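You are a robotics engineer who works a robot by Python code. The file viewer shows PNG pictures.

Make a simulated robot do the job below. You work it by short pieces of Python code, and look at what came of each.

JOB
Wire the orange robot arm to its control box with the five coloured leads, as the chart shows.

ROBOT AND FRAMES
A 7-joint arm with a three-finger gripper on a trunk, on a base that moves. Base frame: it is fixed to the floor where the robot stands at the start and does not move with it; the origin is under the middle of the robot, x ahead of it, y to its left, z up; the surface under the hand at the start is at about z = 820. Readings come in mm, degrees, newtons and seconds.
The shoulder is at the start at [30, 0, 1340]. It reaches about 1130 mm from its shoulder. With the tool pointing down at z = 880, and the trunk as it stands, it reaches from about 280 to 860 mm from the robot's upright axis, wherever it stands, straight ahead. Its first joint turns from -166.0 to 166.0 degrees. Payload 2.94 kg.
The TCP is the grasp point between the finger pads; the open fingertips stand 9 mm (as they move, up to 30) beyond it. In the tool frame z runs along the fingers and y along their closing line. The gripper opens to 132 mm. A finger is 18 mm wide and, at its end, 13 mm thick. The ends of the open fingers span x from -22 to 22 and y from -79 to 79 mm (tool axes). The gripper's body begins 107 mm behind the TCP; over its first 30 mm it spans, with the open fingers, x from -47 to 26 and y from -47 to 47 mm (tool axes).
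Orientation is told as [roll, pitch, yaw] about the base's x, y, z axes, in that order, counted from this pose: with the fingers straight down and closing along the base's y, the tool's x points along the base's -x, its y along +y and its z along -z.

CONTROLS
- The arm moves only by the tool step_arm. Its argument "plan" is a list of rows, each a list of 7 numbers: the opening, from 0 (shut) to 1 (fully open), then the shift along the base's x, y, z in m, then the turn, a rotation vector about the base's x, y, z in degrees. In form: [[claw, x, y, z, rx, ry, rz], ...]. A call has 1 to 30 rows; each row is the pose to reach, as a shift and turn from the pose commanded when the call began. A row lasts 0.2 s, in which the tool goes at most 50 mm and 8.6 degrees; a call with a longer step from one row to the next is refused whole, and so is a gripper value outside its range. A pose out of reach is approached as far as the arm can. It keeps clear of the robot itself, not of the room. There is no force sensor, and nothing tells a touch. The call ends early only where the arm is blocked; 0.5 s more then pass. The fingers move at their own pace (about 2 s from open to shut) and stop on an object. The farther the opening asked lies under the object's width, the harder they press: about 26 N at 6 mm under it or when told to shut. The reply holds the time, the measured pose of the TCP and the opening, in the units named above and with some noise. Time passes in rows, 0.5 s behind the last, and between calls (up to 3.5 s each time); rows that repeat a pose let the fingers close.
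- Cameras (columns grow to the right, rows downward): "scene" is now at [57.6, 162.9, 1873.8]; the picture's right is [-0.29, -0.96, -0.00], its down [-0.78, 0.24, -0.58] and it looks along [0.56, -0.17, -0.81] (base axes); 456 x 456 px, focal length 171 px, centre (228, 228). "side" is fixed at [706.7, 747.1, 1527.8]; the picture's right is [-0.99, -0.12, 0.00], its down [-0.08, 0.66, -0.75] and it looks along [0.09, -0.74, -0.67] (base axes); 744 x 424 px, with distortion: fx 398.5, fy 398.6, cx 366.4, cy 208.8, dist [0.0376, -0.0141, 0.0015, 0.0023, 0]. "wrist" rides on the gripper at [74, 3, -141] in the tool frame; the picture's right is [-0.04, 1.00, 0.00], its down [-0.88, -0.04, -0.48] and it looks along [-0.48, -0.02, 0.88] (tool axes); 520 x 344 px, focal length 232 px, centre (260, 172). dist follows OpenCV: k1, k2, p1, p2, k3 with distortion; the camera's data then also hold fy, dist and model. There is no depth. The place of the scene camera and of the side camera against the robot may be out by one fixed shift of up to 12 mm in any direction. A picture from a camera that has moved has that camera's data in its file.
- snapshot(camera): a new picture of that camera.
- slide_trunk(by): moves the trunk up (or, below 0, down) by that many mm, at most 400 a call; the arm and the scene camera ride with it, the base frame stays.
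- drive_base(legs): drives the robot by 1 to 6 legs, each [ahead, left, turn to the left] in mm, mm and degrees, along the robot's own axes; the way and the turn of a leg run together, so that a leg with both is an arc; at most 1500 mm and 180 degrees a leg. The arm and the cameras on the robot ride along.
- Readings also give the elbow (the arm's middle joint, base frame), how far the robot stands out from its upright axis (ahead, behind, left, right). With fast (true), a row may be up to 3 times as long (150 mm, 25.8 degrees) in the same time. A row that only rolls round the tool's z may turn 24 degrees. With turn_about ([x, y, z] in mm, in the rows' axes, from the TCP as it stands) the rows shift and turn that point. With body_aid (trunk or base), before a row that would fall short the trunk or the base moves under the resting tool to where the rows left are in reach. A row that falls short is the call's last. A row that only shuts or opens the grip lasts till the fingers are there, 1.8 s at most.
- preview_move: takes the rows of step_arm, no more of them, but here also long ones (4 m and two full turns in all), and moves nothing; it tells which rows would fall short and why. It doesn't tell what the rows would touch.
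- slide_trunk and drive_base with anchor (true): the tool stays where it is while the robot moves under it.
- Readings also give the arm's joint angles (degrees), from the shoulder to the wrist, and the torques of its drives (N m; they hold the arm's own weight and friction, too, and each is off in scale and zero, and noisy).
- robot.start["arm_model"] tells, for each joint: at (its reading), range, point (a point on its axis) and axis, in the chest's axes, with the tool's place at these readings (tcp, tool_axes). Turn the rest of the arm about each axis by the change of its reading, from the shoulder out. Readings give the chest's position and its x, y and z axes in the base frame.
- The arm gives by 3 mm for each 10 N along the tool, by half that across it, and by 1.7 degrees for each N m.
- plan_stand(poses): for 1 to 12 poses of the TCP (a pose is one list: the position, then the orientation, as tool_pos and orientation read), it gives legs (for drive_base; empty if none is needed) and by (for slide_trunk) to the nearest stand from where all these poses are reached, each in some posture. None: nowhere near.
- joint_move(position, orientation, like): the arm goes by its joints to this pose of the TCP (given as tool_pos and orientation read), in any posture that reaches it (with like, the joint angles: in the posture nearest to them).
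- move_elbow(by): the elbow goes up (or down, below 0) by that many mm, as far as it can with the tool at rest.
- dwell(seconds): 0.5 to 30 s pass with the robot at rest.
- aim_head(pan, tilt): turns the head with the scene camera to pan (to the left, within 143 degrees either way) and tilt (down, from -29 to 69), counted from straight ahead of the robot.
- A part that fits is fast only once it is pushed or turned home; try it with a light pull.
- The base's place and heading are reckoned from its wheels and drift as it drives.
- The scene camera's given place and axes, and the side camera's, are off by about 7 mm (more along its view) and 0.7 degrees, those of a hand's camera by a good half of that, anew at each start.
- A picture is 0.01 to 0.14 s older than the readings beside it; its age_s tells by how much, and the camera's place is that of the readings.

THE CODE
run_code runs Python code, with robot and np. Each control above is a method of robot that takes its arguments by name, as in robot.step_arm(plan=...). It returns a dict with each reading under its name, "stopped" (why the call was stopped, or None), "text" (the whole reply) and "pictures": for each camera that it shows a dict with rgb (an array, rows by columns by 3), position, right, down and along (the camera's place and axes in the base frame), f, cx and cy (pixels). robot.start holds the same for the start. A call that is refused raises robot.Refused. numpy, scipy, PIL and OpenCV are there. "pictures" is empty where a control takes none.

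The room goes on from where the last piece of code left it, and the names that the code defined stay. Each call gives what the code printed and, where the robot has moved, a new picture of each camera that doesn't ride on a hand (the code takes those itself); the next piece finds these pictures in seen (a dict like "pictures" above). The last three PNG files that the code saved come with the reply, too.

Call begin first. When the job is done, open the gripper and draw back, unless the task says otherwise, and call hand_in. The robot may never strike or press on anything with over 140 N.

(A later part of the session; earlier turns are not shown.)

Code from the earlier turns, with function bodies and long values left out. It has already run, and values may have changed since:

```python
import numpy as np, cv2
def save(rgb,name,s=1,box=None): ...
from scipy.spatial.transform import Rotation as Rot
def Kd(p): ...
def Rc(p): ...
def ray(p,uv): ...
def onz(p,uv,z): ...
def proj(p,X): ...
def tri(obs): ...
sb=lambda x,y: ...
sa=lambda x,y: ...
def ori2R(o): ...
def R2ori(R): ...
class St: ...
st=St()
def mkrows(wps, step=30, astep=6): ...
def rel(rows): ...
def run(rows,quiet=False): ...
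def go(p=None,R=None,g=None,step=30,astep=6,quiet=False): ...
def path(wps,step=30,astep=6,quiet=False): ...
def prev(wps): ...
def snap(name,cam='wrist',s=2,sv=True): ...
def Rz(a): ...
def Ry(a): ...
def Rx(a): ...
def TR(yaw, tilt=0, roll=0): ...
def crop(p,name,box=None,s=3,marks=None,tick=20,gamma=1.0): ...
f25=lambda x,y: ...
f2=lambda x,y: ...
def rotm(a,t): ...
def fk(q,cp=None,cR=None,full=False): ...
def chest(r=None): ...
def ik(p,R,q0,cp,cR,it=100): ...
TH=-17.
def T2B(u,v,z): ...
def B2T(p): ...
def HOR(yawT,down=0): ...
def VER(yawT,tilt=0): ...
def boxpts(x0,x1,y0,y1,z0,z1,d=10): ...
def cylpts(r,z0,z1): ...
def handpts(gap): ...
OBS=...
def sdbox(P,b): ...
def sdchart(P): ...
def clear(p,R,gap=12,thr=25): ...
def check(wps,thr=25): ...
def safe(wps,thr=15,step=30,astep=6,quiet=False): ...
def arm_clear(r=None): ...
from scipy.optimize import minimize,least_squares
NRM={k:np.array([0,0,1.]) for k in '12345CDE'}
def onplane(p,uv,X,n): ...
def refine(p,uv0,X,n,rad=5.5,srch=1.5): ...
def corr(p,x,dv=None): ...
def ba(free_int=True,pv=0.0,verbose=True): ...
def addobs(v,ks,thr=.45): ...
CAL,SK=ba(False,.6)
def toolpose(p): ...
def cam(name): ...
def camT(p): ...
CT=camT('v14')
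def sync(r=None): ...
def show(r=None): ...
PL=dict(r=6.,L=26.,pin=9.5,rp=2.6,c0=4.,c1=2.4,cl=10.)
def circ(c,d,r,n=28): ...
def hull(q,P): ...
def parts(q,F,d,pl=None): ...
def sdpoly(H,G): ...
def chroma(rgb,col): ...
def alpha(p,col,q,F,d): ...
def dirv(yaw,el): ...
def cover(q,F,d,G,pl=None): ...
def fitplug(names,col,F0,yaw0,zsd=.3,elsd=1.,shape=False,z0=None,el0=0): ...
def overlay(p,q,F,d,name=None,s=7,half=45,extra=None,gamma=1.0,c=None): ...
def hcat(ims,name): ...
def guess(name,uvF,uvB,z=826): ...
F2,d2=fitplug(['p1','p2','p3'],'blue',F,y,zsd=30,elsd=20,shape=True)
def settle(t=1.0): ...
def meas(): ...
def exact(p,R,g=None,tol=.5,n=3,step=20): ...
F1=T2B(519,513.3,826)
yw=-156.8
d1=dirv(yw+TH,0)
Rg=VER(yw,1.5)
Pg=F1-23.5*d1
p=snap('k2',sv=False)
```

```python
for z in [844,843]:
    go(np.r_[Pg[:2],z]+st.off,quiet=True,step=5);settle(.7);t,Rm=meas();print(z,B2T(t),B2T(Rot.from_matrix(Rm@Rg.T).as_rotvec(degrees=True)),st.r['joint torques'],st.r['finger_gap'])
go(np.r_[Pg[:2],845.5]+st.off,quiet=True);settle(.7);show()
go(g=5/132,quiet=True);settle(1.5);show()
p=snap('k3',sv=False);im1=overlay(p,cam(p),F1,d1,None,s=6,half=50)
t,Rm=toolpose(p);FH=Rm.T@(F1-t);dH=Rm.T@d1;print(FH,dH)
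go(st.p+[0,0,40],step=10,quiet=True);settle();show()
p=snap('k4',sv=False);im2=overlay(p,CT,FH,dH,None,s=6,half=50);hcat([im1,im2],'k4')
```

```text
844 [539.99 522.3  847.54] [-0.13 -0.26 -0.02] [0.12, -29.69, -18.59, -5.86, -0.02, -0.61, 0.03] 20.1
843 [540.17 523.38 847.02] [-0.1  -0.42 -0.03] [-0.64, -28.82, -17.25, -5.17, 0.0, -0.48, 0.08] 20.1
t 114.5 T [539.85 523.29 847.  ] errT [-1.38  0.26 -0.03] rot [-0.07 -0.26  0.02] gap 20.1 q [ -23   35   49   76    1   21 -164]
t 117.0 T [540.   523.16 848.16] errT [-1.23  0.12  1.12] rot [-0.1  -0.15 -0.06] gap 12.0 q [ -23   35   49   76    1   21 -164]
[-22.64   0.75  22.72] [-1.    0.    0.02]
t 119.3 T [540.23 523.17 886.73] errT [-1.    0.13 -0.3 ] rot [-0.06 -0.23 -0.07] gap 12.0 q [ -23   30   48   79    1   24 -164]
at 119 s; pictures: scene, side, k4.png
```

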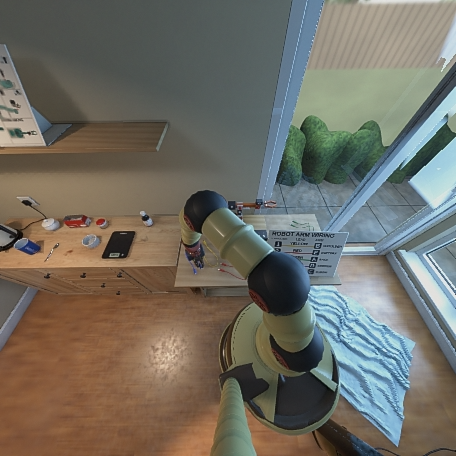

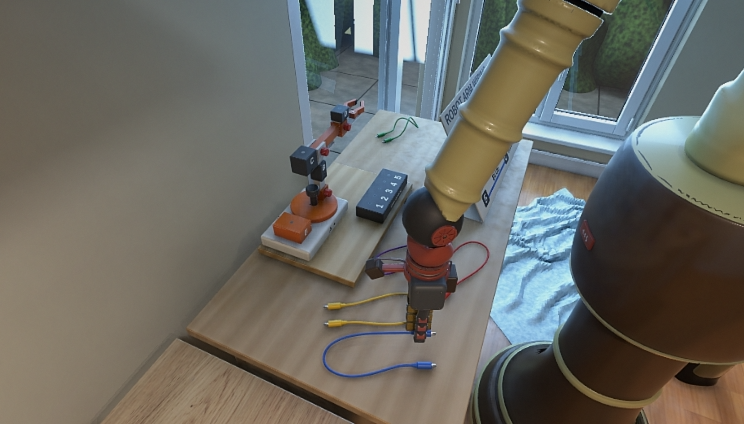

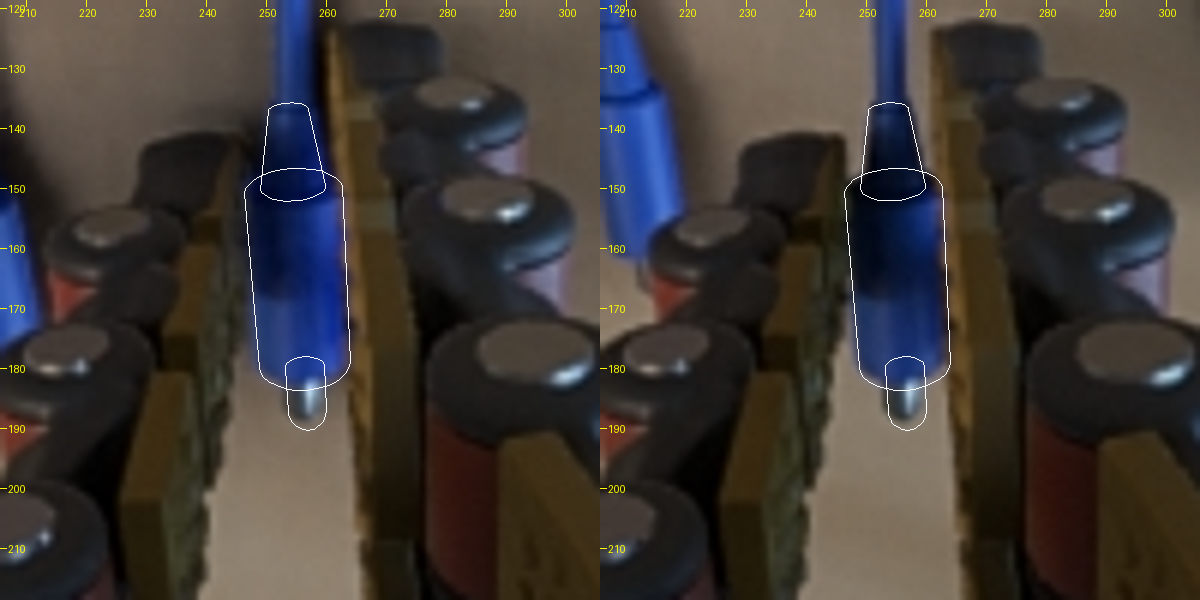

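```python
def sidecrop(name,box=(240,80,540,400),s=3):
    p=snap(name,'side',sv=False);crop(p,name,box,s,tick=0);return p
safe([(T2B(580,510,980),VER(170,0),None)],step=20);settle();sidecrop('s1')
safe([(T2B(640,440,1020),VER(135,0),None),(T2B(690,380,1020),HOR(-45,1.5),None)],step=20);settle();sidecrop('s2');snap('s3')
```

```text
t 121.6 T [580.08 510.32 981.59] errT [0.08 0.32 1.59] rot [0.09 0.2  0.26] gap 12.0 q [ -20   22   44   83    0   31 -134]
t 127.3 T [ 689.84  379.62 1020.29] errT [-0.16 -0.38  0.29] rot [-0.19 -0.11  0.24] gap 12.0 q [-30  40  60  60 -88  90 -19]
at 129 s; pictures: scene, side, s1.png, s2.png, s3.png
```

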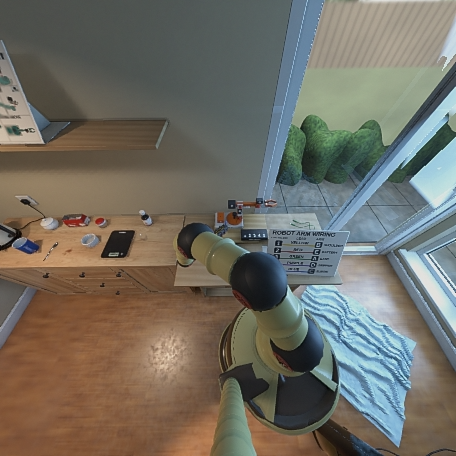

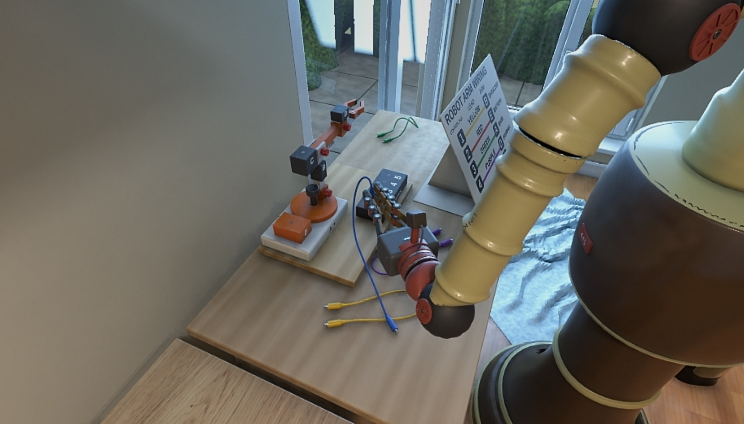

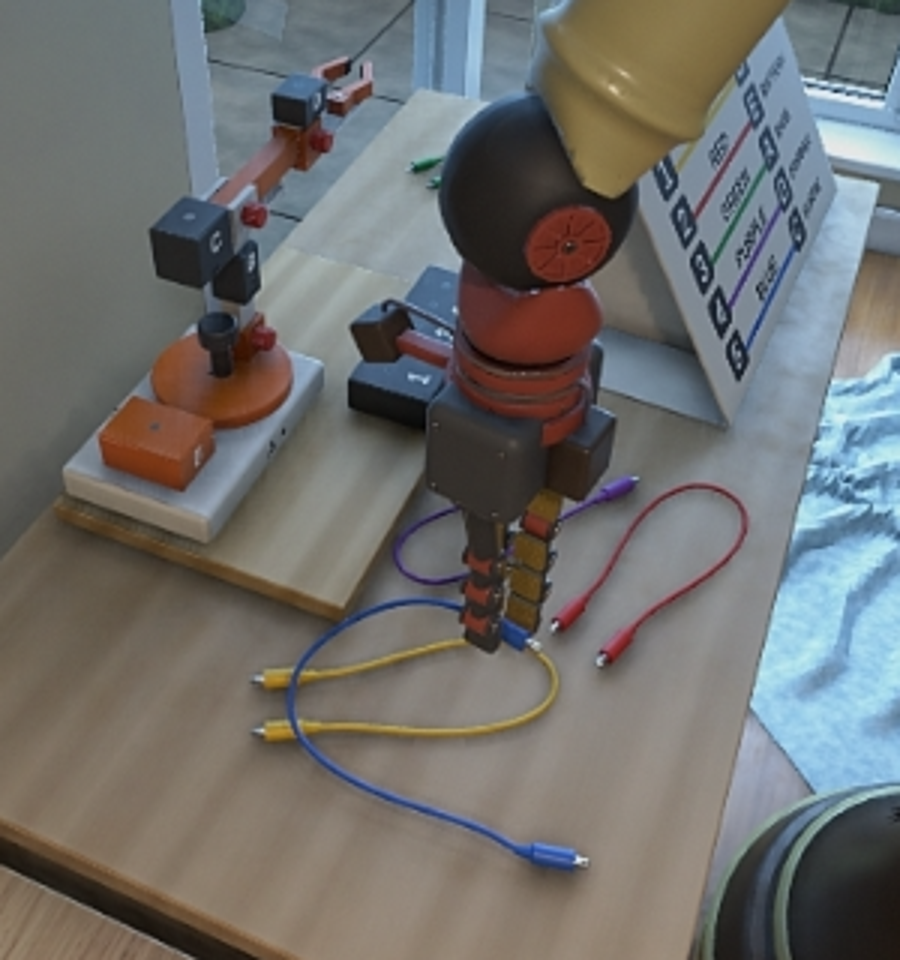

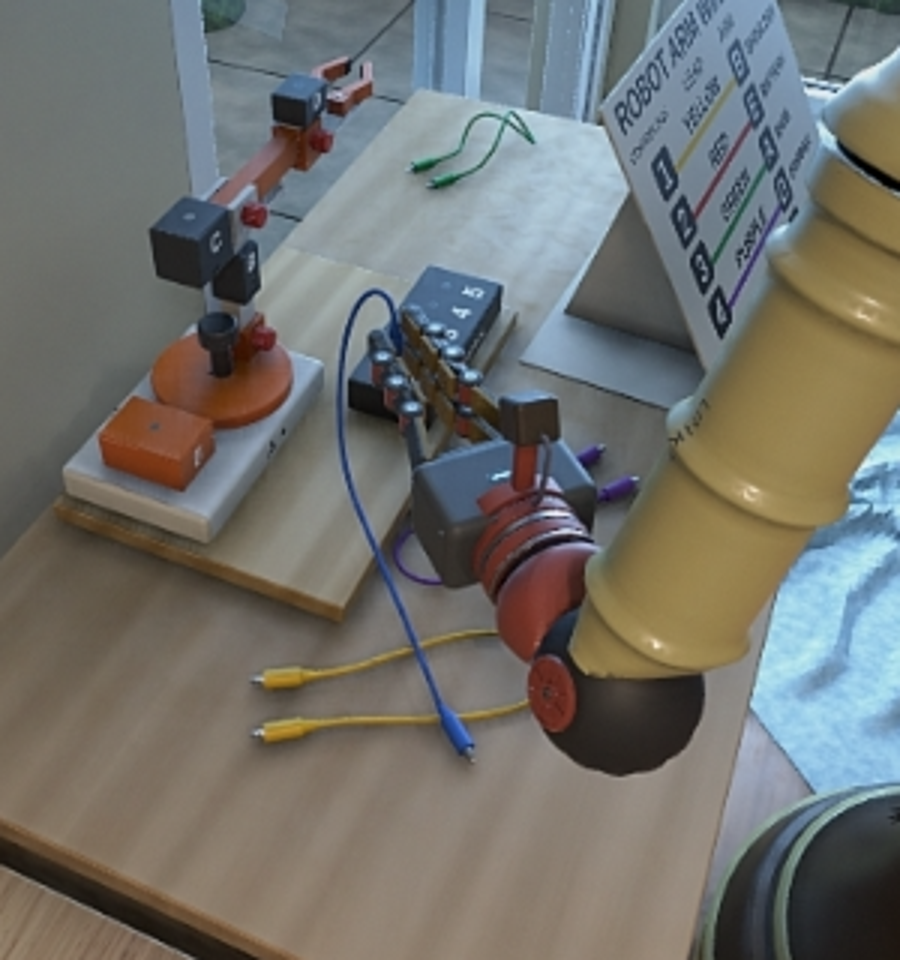

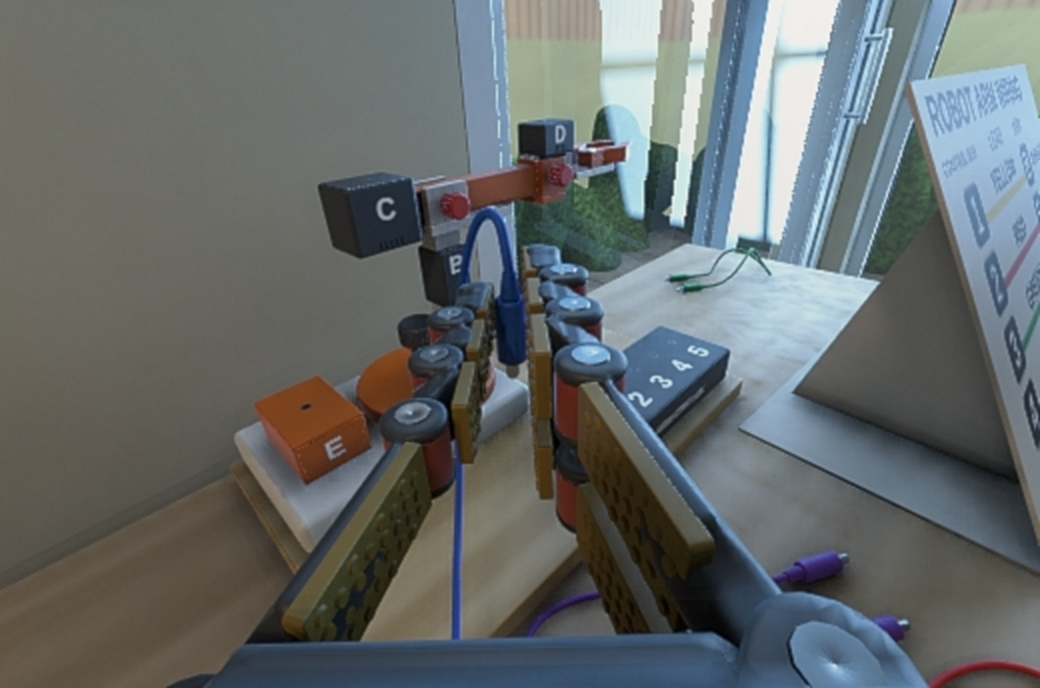

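```python
FH=np.array([-22.6,0.75,21.8]);dH=np.array([-np.cos(np.radians(1.3)),0,np.sin(np.radians(1.3))])
def tcp_for(k,R,h,dxy=(0,0,0)):
    # TCP position that puts the plug's front face h mm out from socket k
    return SK[k]+NRM[k]*h+np.array(dxy)-R@FH
Ri=HOR(-45,1.5)
print(clear(tcp_for('5',Ri,0),Ri,12,40))
safe([(T2B(720,280,1010),Ri,None),(tcp_for('5',Ri,60),Ri,None)],step=15);settle()
exact(tcp_for('5',Ri,25),Ri)
def inview(k,name,s=8,half=45,gamma=.75):
    p=snap(name,sv=False);q=cam(p);t,Rm=toolpose(p)
    sk=Rm.T@(SK[k]-t);print('socket in tool',sk,'minus plug front',sk-FH,'px',proj(CT,sk))
    c=proj(CT,FH)
    im1=overlay(p,CT,FH,dH,None,s=s,half=half,extra=proj(CT,sk),gamma=gamma,c=c)
    im2=crop(p,None,(c[0]-half,c[1]-half,c[0]+half,c[1]+half),s,tick=10,gamma=gamma);hcat([im1,im2],name);return p
p=inview('5','i1');save(p['rgb'],'i1f.png',2);sidecrop('s1')
```

```text
{'fing-board': np.float64(35.7), 'fing-box': np.float64(-2.3), 'body-table': np.float64(31.3), 'body-board': np.float64(17.4), 'body-box': np.float64(5.2), 'wrist-table': np.float64(27.6)}
t 134.4 T [749.39 121.71 956.73] errT [-0.29 -1.4   1.3 ] rot [-0.21 -0.06  0.2 ] gap 12.0 q [  -1   43   66   64 -117   85   -6]
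exact: T [749.66 122.61 918.72] res [-0.02 -0.5  -1.71] off [ 0.64  0.86 -1.8 ] rot [-0.15 -0.05  0.2 ] gap 12.0
socket in tool [-45.94   0.4   21.96] minus plug front [-23.34  -0.35   0.16] px [257.42 204.25]
at 141 s; pictures: scene, side, i1.png, i1f.png, s1.png
```

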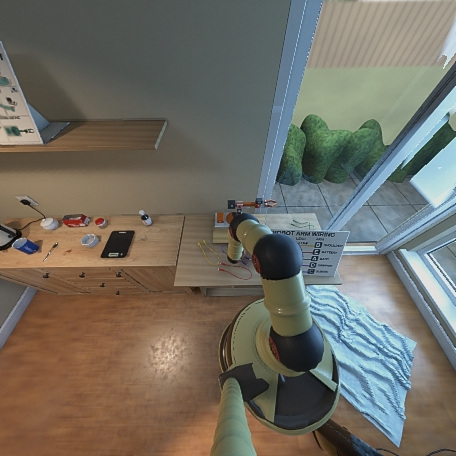

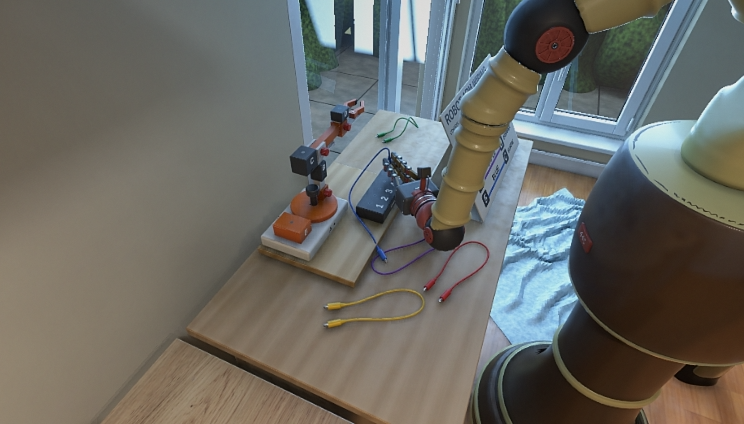

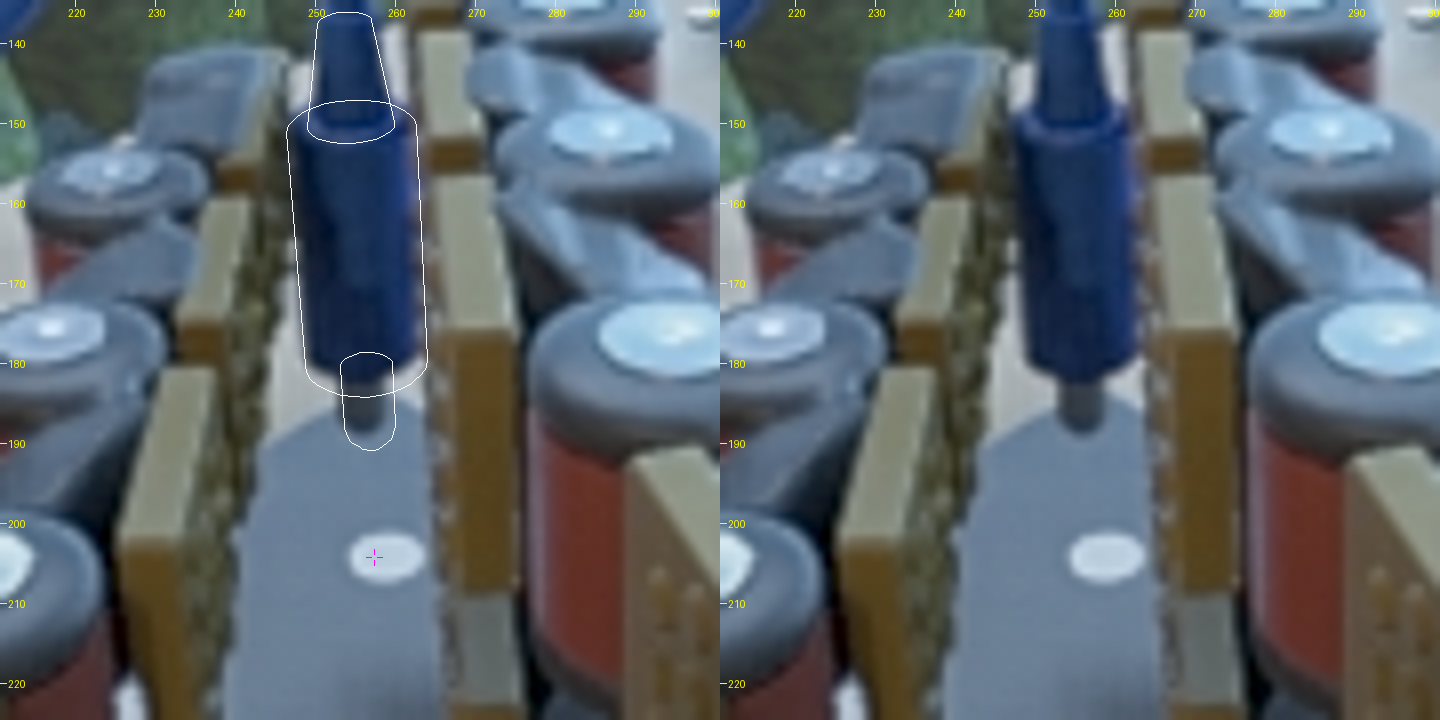

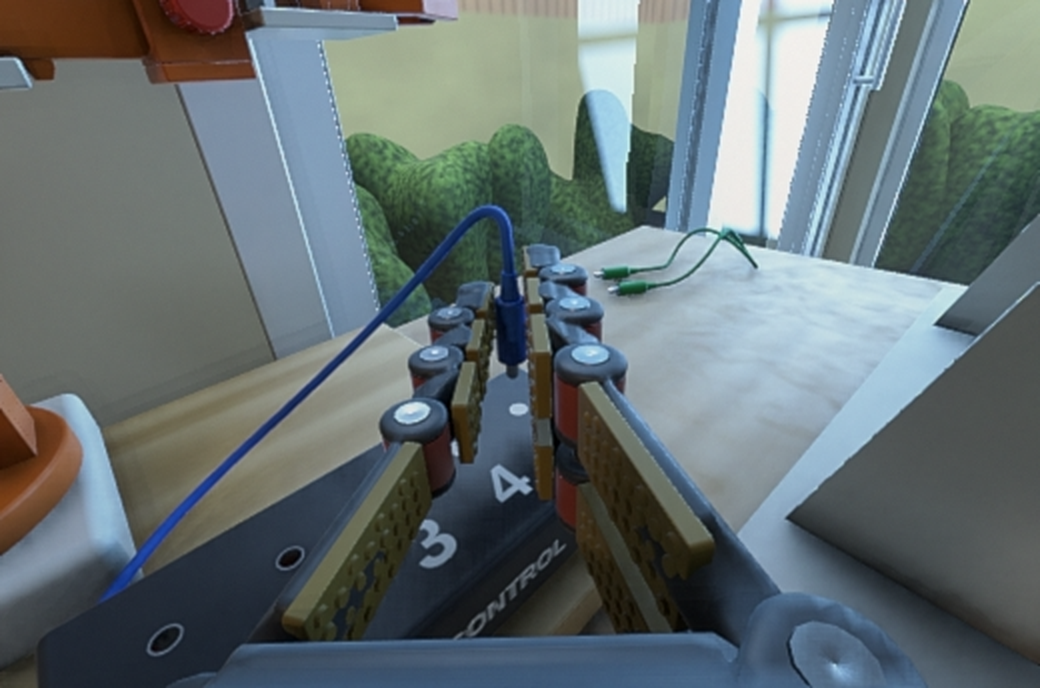

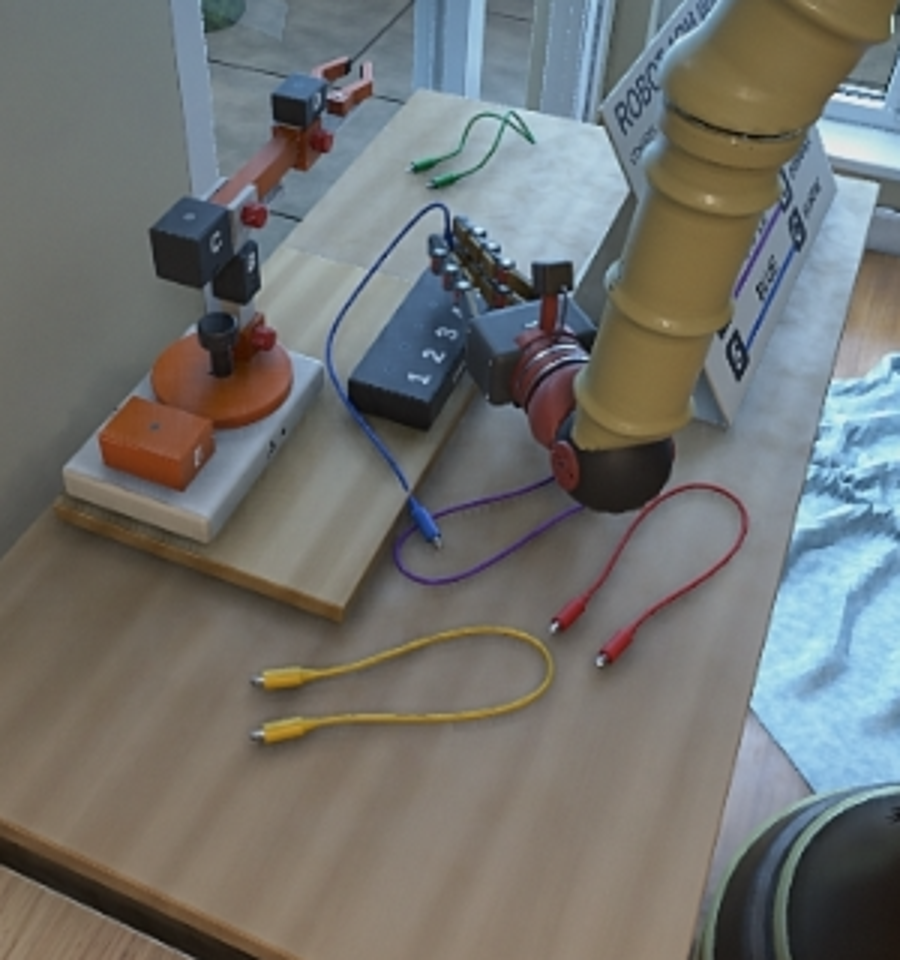

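```python
PL.update(r=5.5,L=25.,pin=10.,rp=2.3,c0=3.7,c1=2.3)
def setFH(uv_tip,row_front=None,z=22.,col_back=None,el=1.3):
    # uv_tip: pixel of the pin's lowest outline point (centre column, end row)
    global FH,dH
    def mk(x):
        d=np.array([-np.cos(np.radians(el)),np.sin(np.radians(x[2])),np.sin(np.radians(el))]);return np.array([x[0],x[1],z]),d/np.linalg.norm(d)
    def res(x):
        F,d=mk(x);b,c,pin=parts(CT,F,d)
        r=[proj(CT,F+d*(PL['pin']-2.5))[0]-uv_tip[0],pin[:,1].max()-uv_tip[1]]
        if row_front: r.append(b[:,1].max()-row_front)
        r.append(proj(CT,F-d*(PL['L']+6))[0]-col_back if col_back else x[2]);return r
    s=least_squares(res,[-22.5,.5,0],diff_step=1e-3);FH,dH=mk(s.x);print('FH',FH,'dH',dH*100,'res',s.fun)
setFH((255.6,188.7),182.0,22.,254.2)
def localize(p,ks,manual=None,thr=.35,verbose=True):
    q=cam(p);obs=dict(manual or {})
    for k in ks:
        u0=proj(q,SK[k])
        if k in obs or not(8<u0[0]<512 and 8<u0[1]<336): continue
        uv,c=refine(q,u0,SK[k],NRM[k],rad=4.8,srch=2.5)
        if c<thr and np.linalg.norm(uv-u0)<4: obs[k]=uv
    def res(dv):
        qq=corr(p,CAL,dv);return np.r_[np.concatenate([(proj(qq,SK[k])-u)/.2 for k,u in obs.items()]+[[]]),dv/np.array([.6,.6,.6,.06,.06,.06])]
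    s=least_squares(res,np.zeros(6),loss='soft_l1');t,R=toolpose(p);dR=Rot.from_rotvec(np.radians(s.x[3:])).as_matrix()
    c=cam(p)['position'];t=c+s.x[:3]+dR@(t-c)
    if verbose: print('loc',{k:np.round(u,1).tolist() for k,u in obs.items()},'dT',B2T(s.x[:3]),'res',np.abs(s.fun[:2*len(obs)]*.2).max().round(2) if obs else None)
    return t,dR@R
def pinerr(k,t,R):
    # pin tip minus socket: lateral part (base frame) and height of the tip
    e=t+R@(FH+dH*PL['pin'])-SK[k];h=e@NRM[k];return e-h*NRM[k],h
def servo(k,htip,ks,n=4,tol=.35):
    for i in range(n):
        p=snap('tmp',sv=False);t,R=localize(p,ks);e,h=pinerr(k,t,R);print('  lateral T',B2T(e),'tool',(R.T@e),'h',round(h,2))
        if np.linalg.norm(e)<tol and abs(h-htip)<.8: break
        if i==n-1: break
        go(st.p-e+(htip-h)*NRM[k],step=6,quiet=True);settle(.8)
    return t,R
servo('5',4.5,'235')
p=inview('5','i1');print(st.r['joint torques'])
```

```text
FH [-20.64   0.06  22.  ] dH [-99.93  -2.87   2.27] res [ 0.    0.47 -0.44 -0.  ]
loc {'2': [144.7, 278.5], '5': [258.9, 204.1]} dT [0.16 1.57 0.81] res 0.15
  lateral T [1.08 1.62 0.  ] tool [-0.01 -1.91 -0.38] h 16.08
loc {'5': [256.6, 193.5]} dT [ 0.86  1.96 -0.32] res 0.07
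  lateral T [ 0.81 -0.2   0.  ] tool [ 0.02 -0.43  0.72] h 4.27
loc {'5': [255.4, 192.4]} dT [ 0.47  1.94 -0.36] res 0.07
  lateral T [-0.7   0.03  0.  ] tool [-0.01  0.47 -0.52] h 4.03
loc {'2': [137.3, 265.5], '5': [257.0, 192.7]} dT [ 0.58  1.73 -0.11] res 0.31
  lateral T [0.08 1.14 0.  ] tool [-0.02 -0.86 -0.75] h 4.84
socket in tool [-35.68  -1.07  22.23] minus plug front [-15.03  -1.12   0.23] px [255.   193.92]
[-0.43, -31.43, -14.95, -3.49, -0.28, 2.66, 0.09]
at 145 s; pictures: scene, side, i1.png
```

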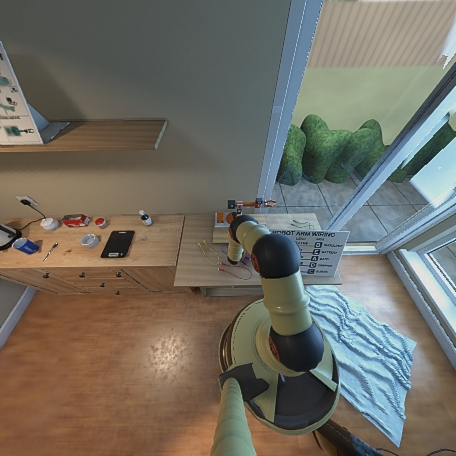

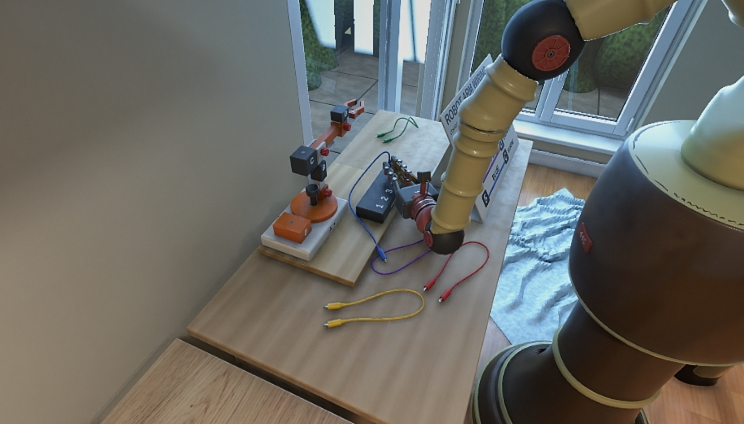

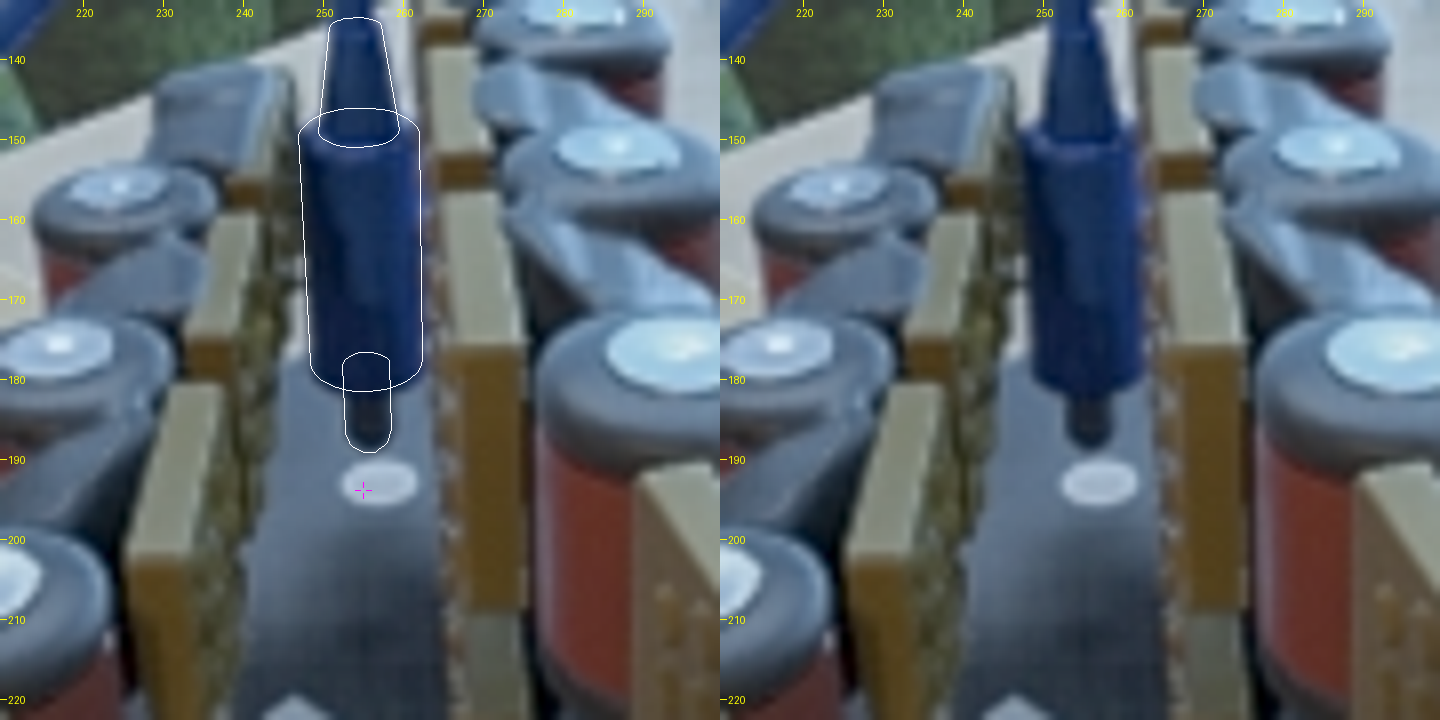

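```python
def force(tau0,r=None):
    r=r or st.r;p,R,pts,ax=fk(r['joint angles'],*chest(r),True);tip=p+R@FH
    J=np.cross(ax,tip-pts)/1000;w=1/np.array([.5,.7,.6,.35,.07,.07,.07]);dt=np.array(r['joint torques'])-tau0
    return np.linalg.lstsq(J*w[:,None],dt*w,rcond=None)[0]
def push(k,steps,ks='',tau0=None,fmax=18,ims=None):
    tau0=np.array(st.r['joint torques']) if tau0 is None else tau0
    for s in steps:
        go(st.p-NRM[k]*s,quiet=True);settle(.6)
        p=snap('tmp',sv=False);t,R=localize(p,ks,verbose=False);e,h=pinerr(k,t,R);f=force(tau0)
        hc=(st.p+st.R@(FH+dH*PL['pin'])-SK[k])@NRM[k]
        print('cmd h %.1f meas h %.1f'%(hc,h),'lat tool',R.T@e,'F(T)',B2T(f),'rot',Rot.from_matrix(st.R.T@R).as_rotvec(degrees=True),'gap',st.r['finger_gap'])
        if ims is not None:
            c=proj(CT,FH);ims.append(crop(p,None,(c[0]-22,c[1]-45,c[0]+22,c[1]+25),6,tick=10,gamma=.75))
        if abs(f@NRM[k])>fmax: break
    return tau0
go(st.p-T2B(0.05,.8,0)-[0,0,2],quiet=True);settle(.8)
ims=[];tau0=push('5',[1.5,2,2,2,2],ks='2',fmax=6,ims=ims);hcat(ims,'i2')
```

```text
cmd h 0.8 meas h 1.9 lat tool [-0.01  0.41 -0.25] F(T) [ 0.39 -0.51 -0.25] rot [0.21 0.16 0.06] gap 12.0
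cmd h -1.2 meas h -0.2 lat tool [0.01 0.14 0.27] F(T) [ 0.16 -0.33 -0.06] rot [0.24 0.27 0.05] gap 12.0
cmd h -3.2 meas h -1.9 lat tool [0.   2.66 0.2 ] F(T) [ 0.32 -0.61 -3.9 ] rot [ 0.18  0.25 -0.06] gap 12.0
cmd h -5.2 meas h -2.4 lat tool [-0.    0.32 -0.05] F(T) [ 1.09 -1.   -5.66] rot [ 0.19  0.48 -0.02] gap 12.0
cmd h -7.2 meas h -3.2 lat tool [-0.    0.23 -0.16] F(T) [ 2.88 -0.75 -8.58] rot [ 0.11  0.62 -0.04] gap 12.0
at 152 s; pictures: scene, side, i2.png
```

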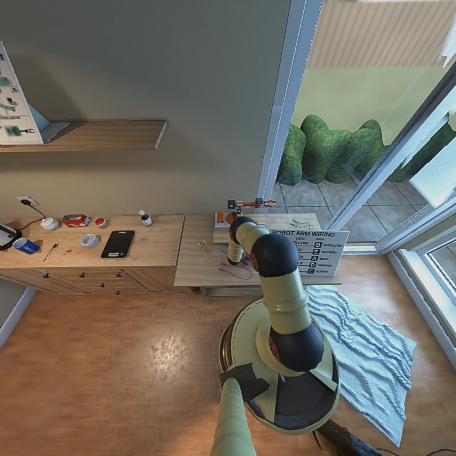

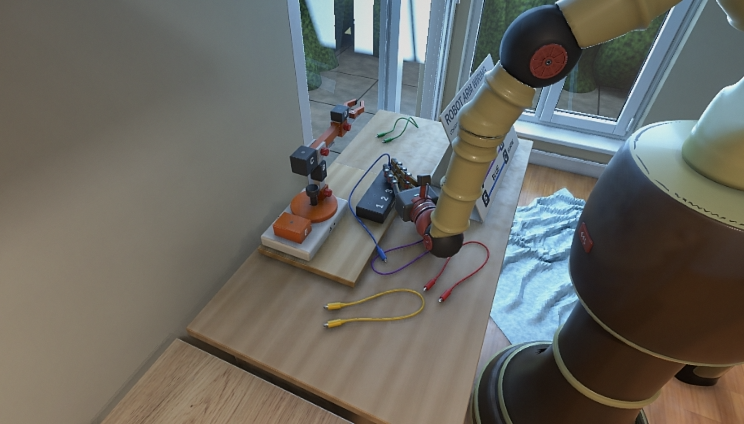

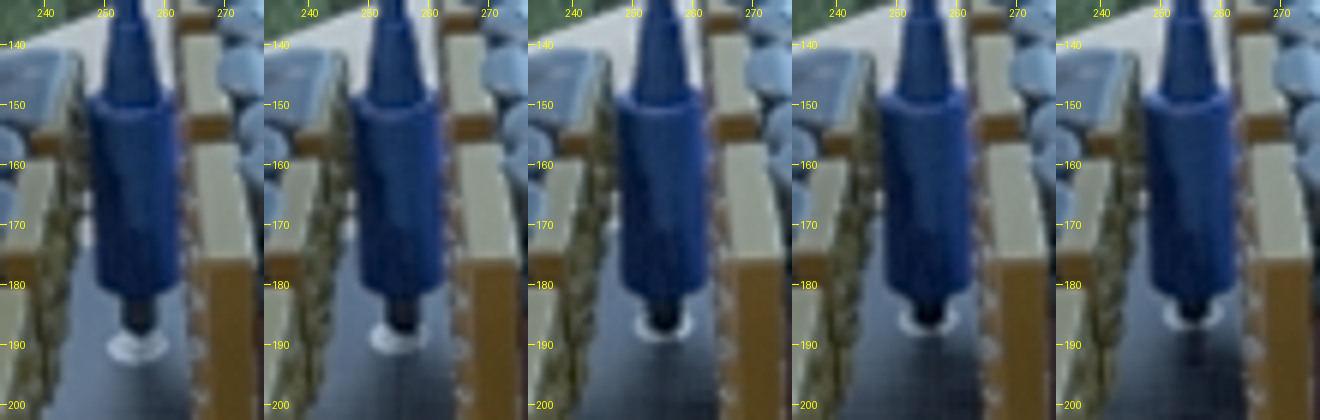

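```python
ims=[];push('5',[2,2,2,2,2],ks='2',tau0=tau0,fmax=19,ims=ims);hcat(ims,'i2')
```

```text
cmd h -9.2 meas h -5.0 lat tool [ 0.01 -0.52  0.61] F(T) [  3.6   -1.07 -10.58] rot [ 0.01  0.56 -0.08] gap 12.0
cmd h -11.2 meas h -7.5 lat tool [ 0.01 -0.74  0.6 ] F(T) [ 2.76  0.72 -9.88] rot [-0.04  0.57 -0.17] gap 12.0
cmd h -13.2 meas h -8.3 lat tool [0.01 1.57 0.67] F(T) [  3.47   0.61 -12.17] rot [-0.1   0.65 -0.1 ] gap 12.0
cmd h -15.2 meas h -7.1 lat tool [-0.01  0.76 -1.33] F(T) [  5.52   0.67 -16.29] rot [-0.23  1.04 -0.07] gap 12.0
cmd h -17.2 meas h -8.1 lat tool [-0.   -0.19 -0.41] F(T) [  5.66   2.32 -21.92] rot [-0.26  1.28 -0.15] gap 12.0
at 157 s; pictures: scene, side, i2.png
```

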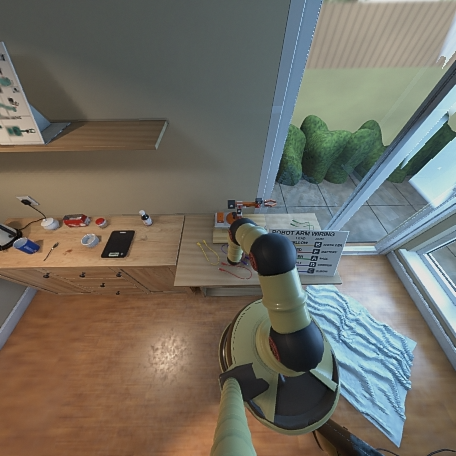

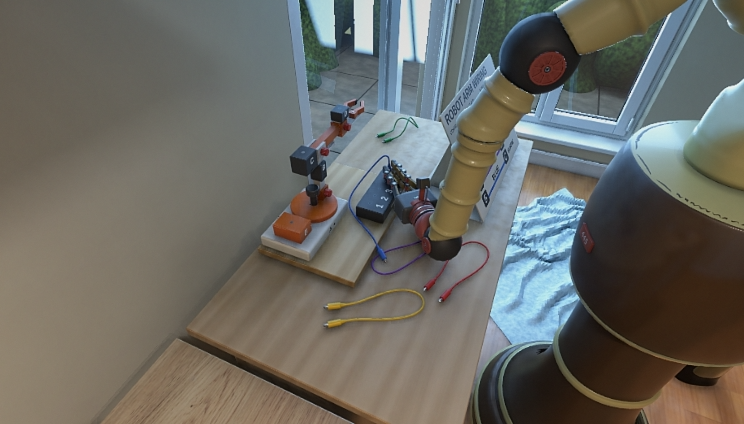

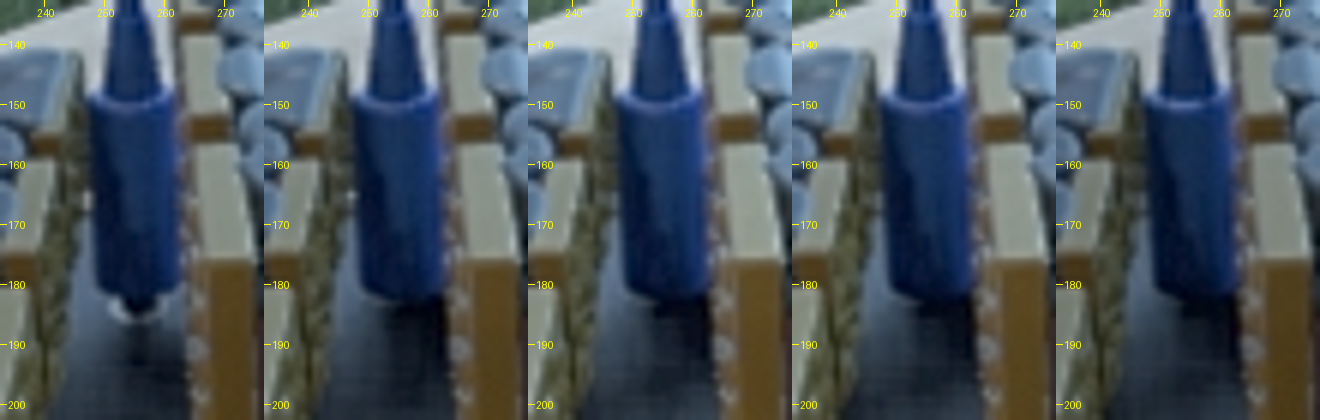

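```python
push('5',[-4,-3.5],ks='2',tau0=tau0,fmax=30)
go(g=19/132,quiet=True);settle(1.5)
def zoom(name=None,s=6,gamma=.7,half=25):
    p=snap('tmp',sv=False);c=proj(CT,FH);return crop(p,name,(c[0]-half,c[1]-50,c[0]+half,c[1]+25),s,tick=10,gamma=gamma)
ims=[zoom()]
go(st.p+[0,0,4],quiet=True);settle(.8);ims.append(zoom())
go(g=5/132,quiet=True);settle(1.5);ims.append(zoom());print(st.r['finger_gap'],B2T(force(tau0)))
hcat(ims,'i1')
ims=[];push('5',[2,2,2,2,1.5,1.5],ks='2',tau0=tau0,fmax=16,ims=ims);hcat(ims,'i2')
```

```text
cmd h -13.2 meas h -8.8 lat tool [ 0.01 -0.83  0.29] F(T) [  7.08   1.29 -15.49] rot [-0.24  0.95 -0.2 ] gap 12.0
cmd h -9.7 meas h -8.3 lat tool [-0.01 -0.36 -0.26] F(T) [ 0.04 -0.86 -2.87] rot [0.11 0.27 0.01] gap 12.0
12.2 [-0.25  0.45 -2.93]
cmd h -7.7 meas h -4.7 lat tool [0.02 2.39 1.33] F(T) [ 2.1   1.95 -9.85] rot [ 0.05  0.43 -0.15] gap 12.2
cmd h -9.7 meas h -5.1 lat tool [ 0.02 -0.79  1.45] F(T) [  4.92   0.27 -14.86] rot [-0.07  0.83 -0.13] gap 12.2
cmd h -11.7 meas h -4.8 lat tool [0.01 1.38 1.72] F(T) [  7.01   0.57 -21.04] rot [-0.26  1.03 -0.09] gap 12.2
at 169 s; pictures: scene, side, i1.png, i2.png
```

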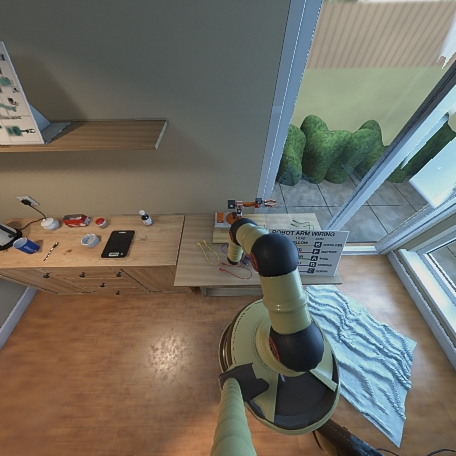

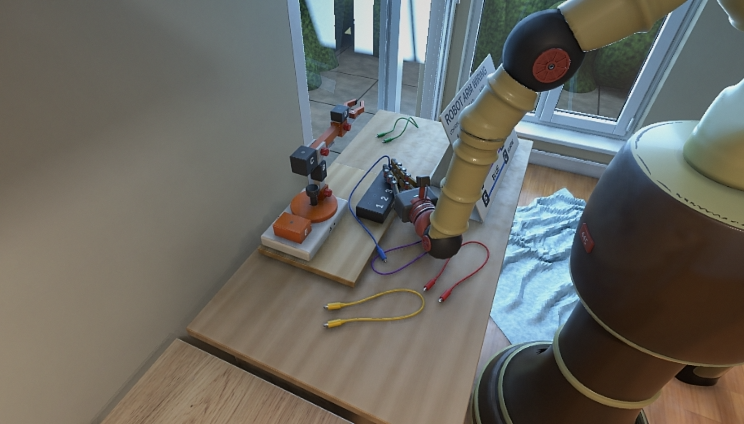

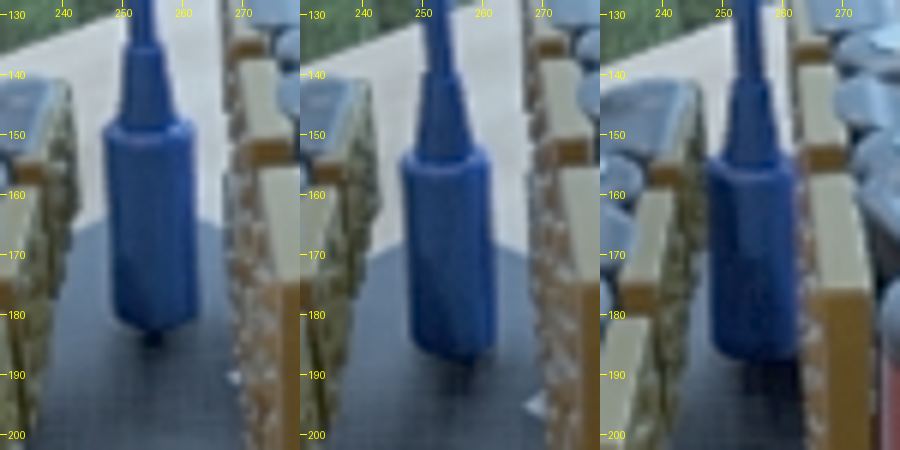

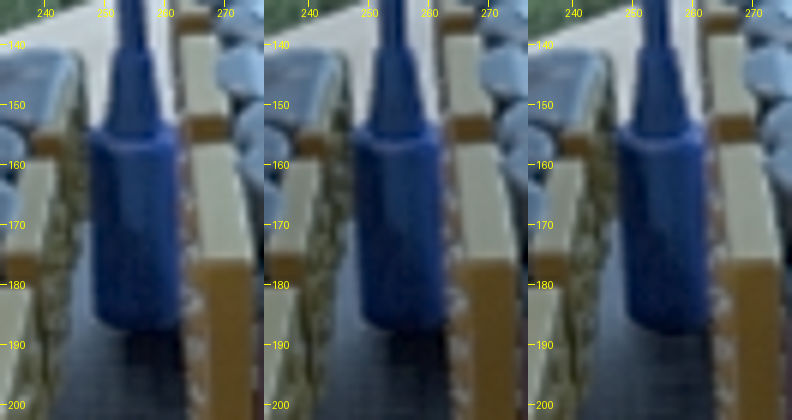

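```python
push('5',[-4,-3,-1.5],ks='2',tau0=tau0,fmax=30)
go(st.p-[0,0,1.0],quiet=True);go(g=22/132,quiet=True);settle(1.5)
go(st.p+[0,0,4]-st.R[:,2]*25,step=8,quiet=True);settle()
def seatcheck(k,ks,name,s=10,half=32,manual=None):
    p=snap(name,sv=False);t,R=localize(p,ks,manual);q=dict(CT);M=R@Rc(CT);q.update(position=t+R@CT['position'],right=M[:,0],down=M[:,1],along=M[:,2])
    im1=overlay(p,q,SK[k],-NRM[k],None,s=s,half=half,gamma=.7);c=proj(q,SK[k]+NRM[k]*10)
    im2=crop(p,None,(c[0]-half,c[1]-half,c[0]+half,c[1]+half),s,tick=10,gamma=.7);hcat([im1,im2],name);return p,q
go(st.p-st.R[:,2]*10+[0,0,5],g=70/132,step=8,quiet=True);settle(1.5)
p,q=seatcheck('5','1234','i1');save(p['rgb'],'i1f.png',2)
```

```text
cmd h -7.7 meas h -4.6 lat tool [0.03 0.95 2.3 ] F(T) [ 0.52  1.2  -9.25] rot [-0.09  0.7  -0.07] gap 12.2
cmd h -4.7 meas h -4.7 lat tool [0.09 1.35 3.65] F(T) [-3.66  0.33  0.2 ] rot [0.1  0.11 0.01] gap 12.2
cmd h -3.2 meas h -4.0 lat tool [0.01 0.09 0.19] F(T) [-2.12 -1.53  5.81] rot [ 0.13 -0.26  0.02] gap 12.2
loc {'3': [198.9, 204.1], '4': [230.9, 187.0]} dT [ 0.1   1.98 -0.35] res 0.09
at 180 s; pictures: scene, side, i1.png, i1f.png
```

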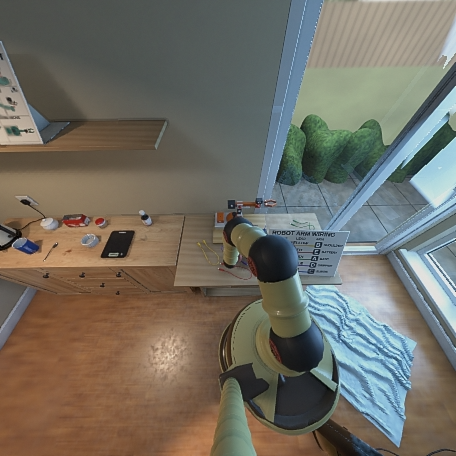

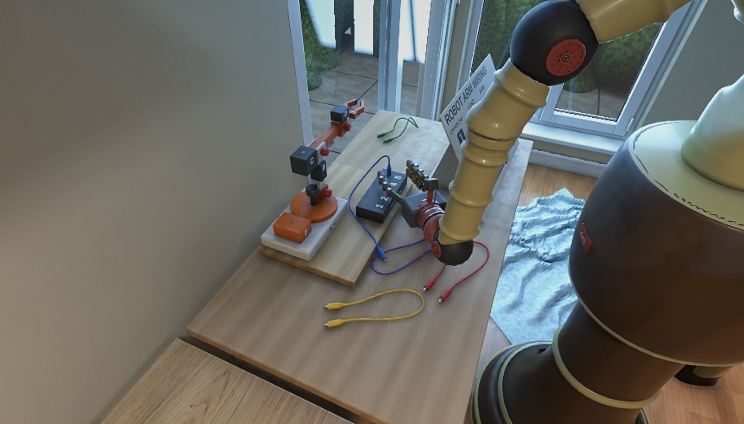

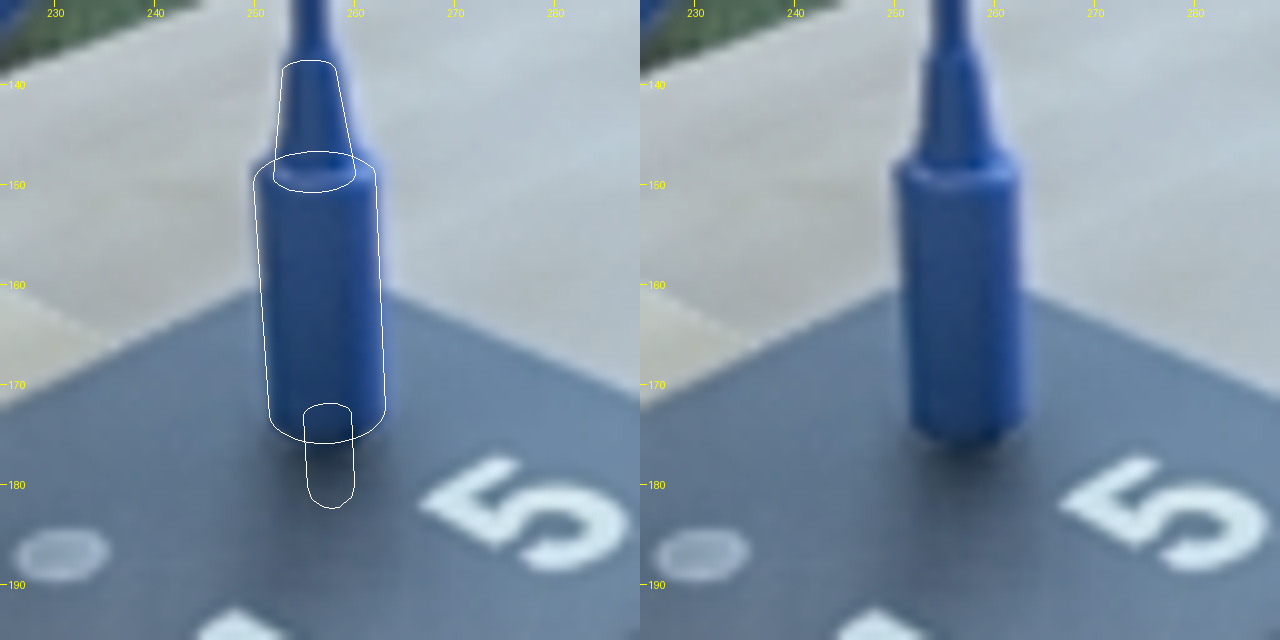

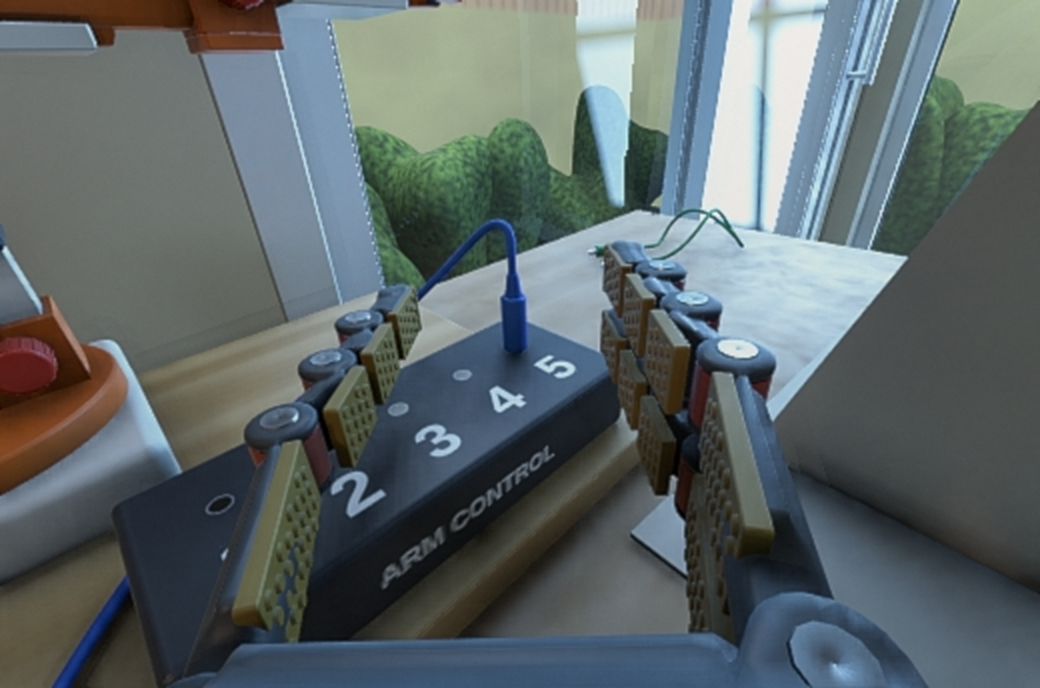

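```python
PL.update(L=25.8)
OBS['box']=(712,790,80,256,837,872.4)
safe([(st.p-st.R[:,2]*50+[0,0,50],None,None),(T2B(650,290,1000),HOR(-45,45),None),(T2B(650,350,920),VER(135,0),None)],thr=8);settle()
snap('a1',s=2.5)
safe([(T2B(660,350,910),VER(45,0),None)]);settle();snap('a2',s=2.5)
```

```text
t 184.2 T [649.94 349.56 919.06] errT [-0.06 -0.44 -0.94] rot [-0.3  -0.3   0.26] gap 69.4 q [  -2   39   22   99   -1   20 -116]
t 188.6 T [658.29 350.45 910.68] errT [-1.71  0.45  0.68] rot [-0.19  0.28 -0.12] gap 69.4 q [ -1  40  23  96   0  21 -26]
at 190 s; pictures: scene, side, a1.png, a2.png
```

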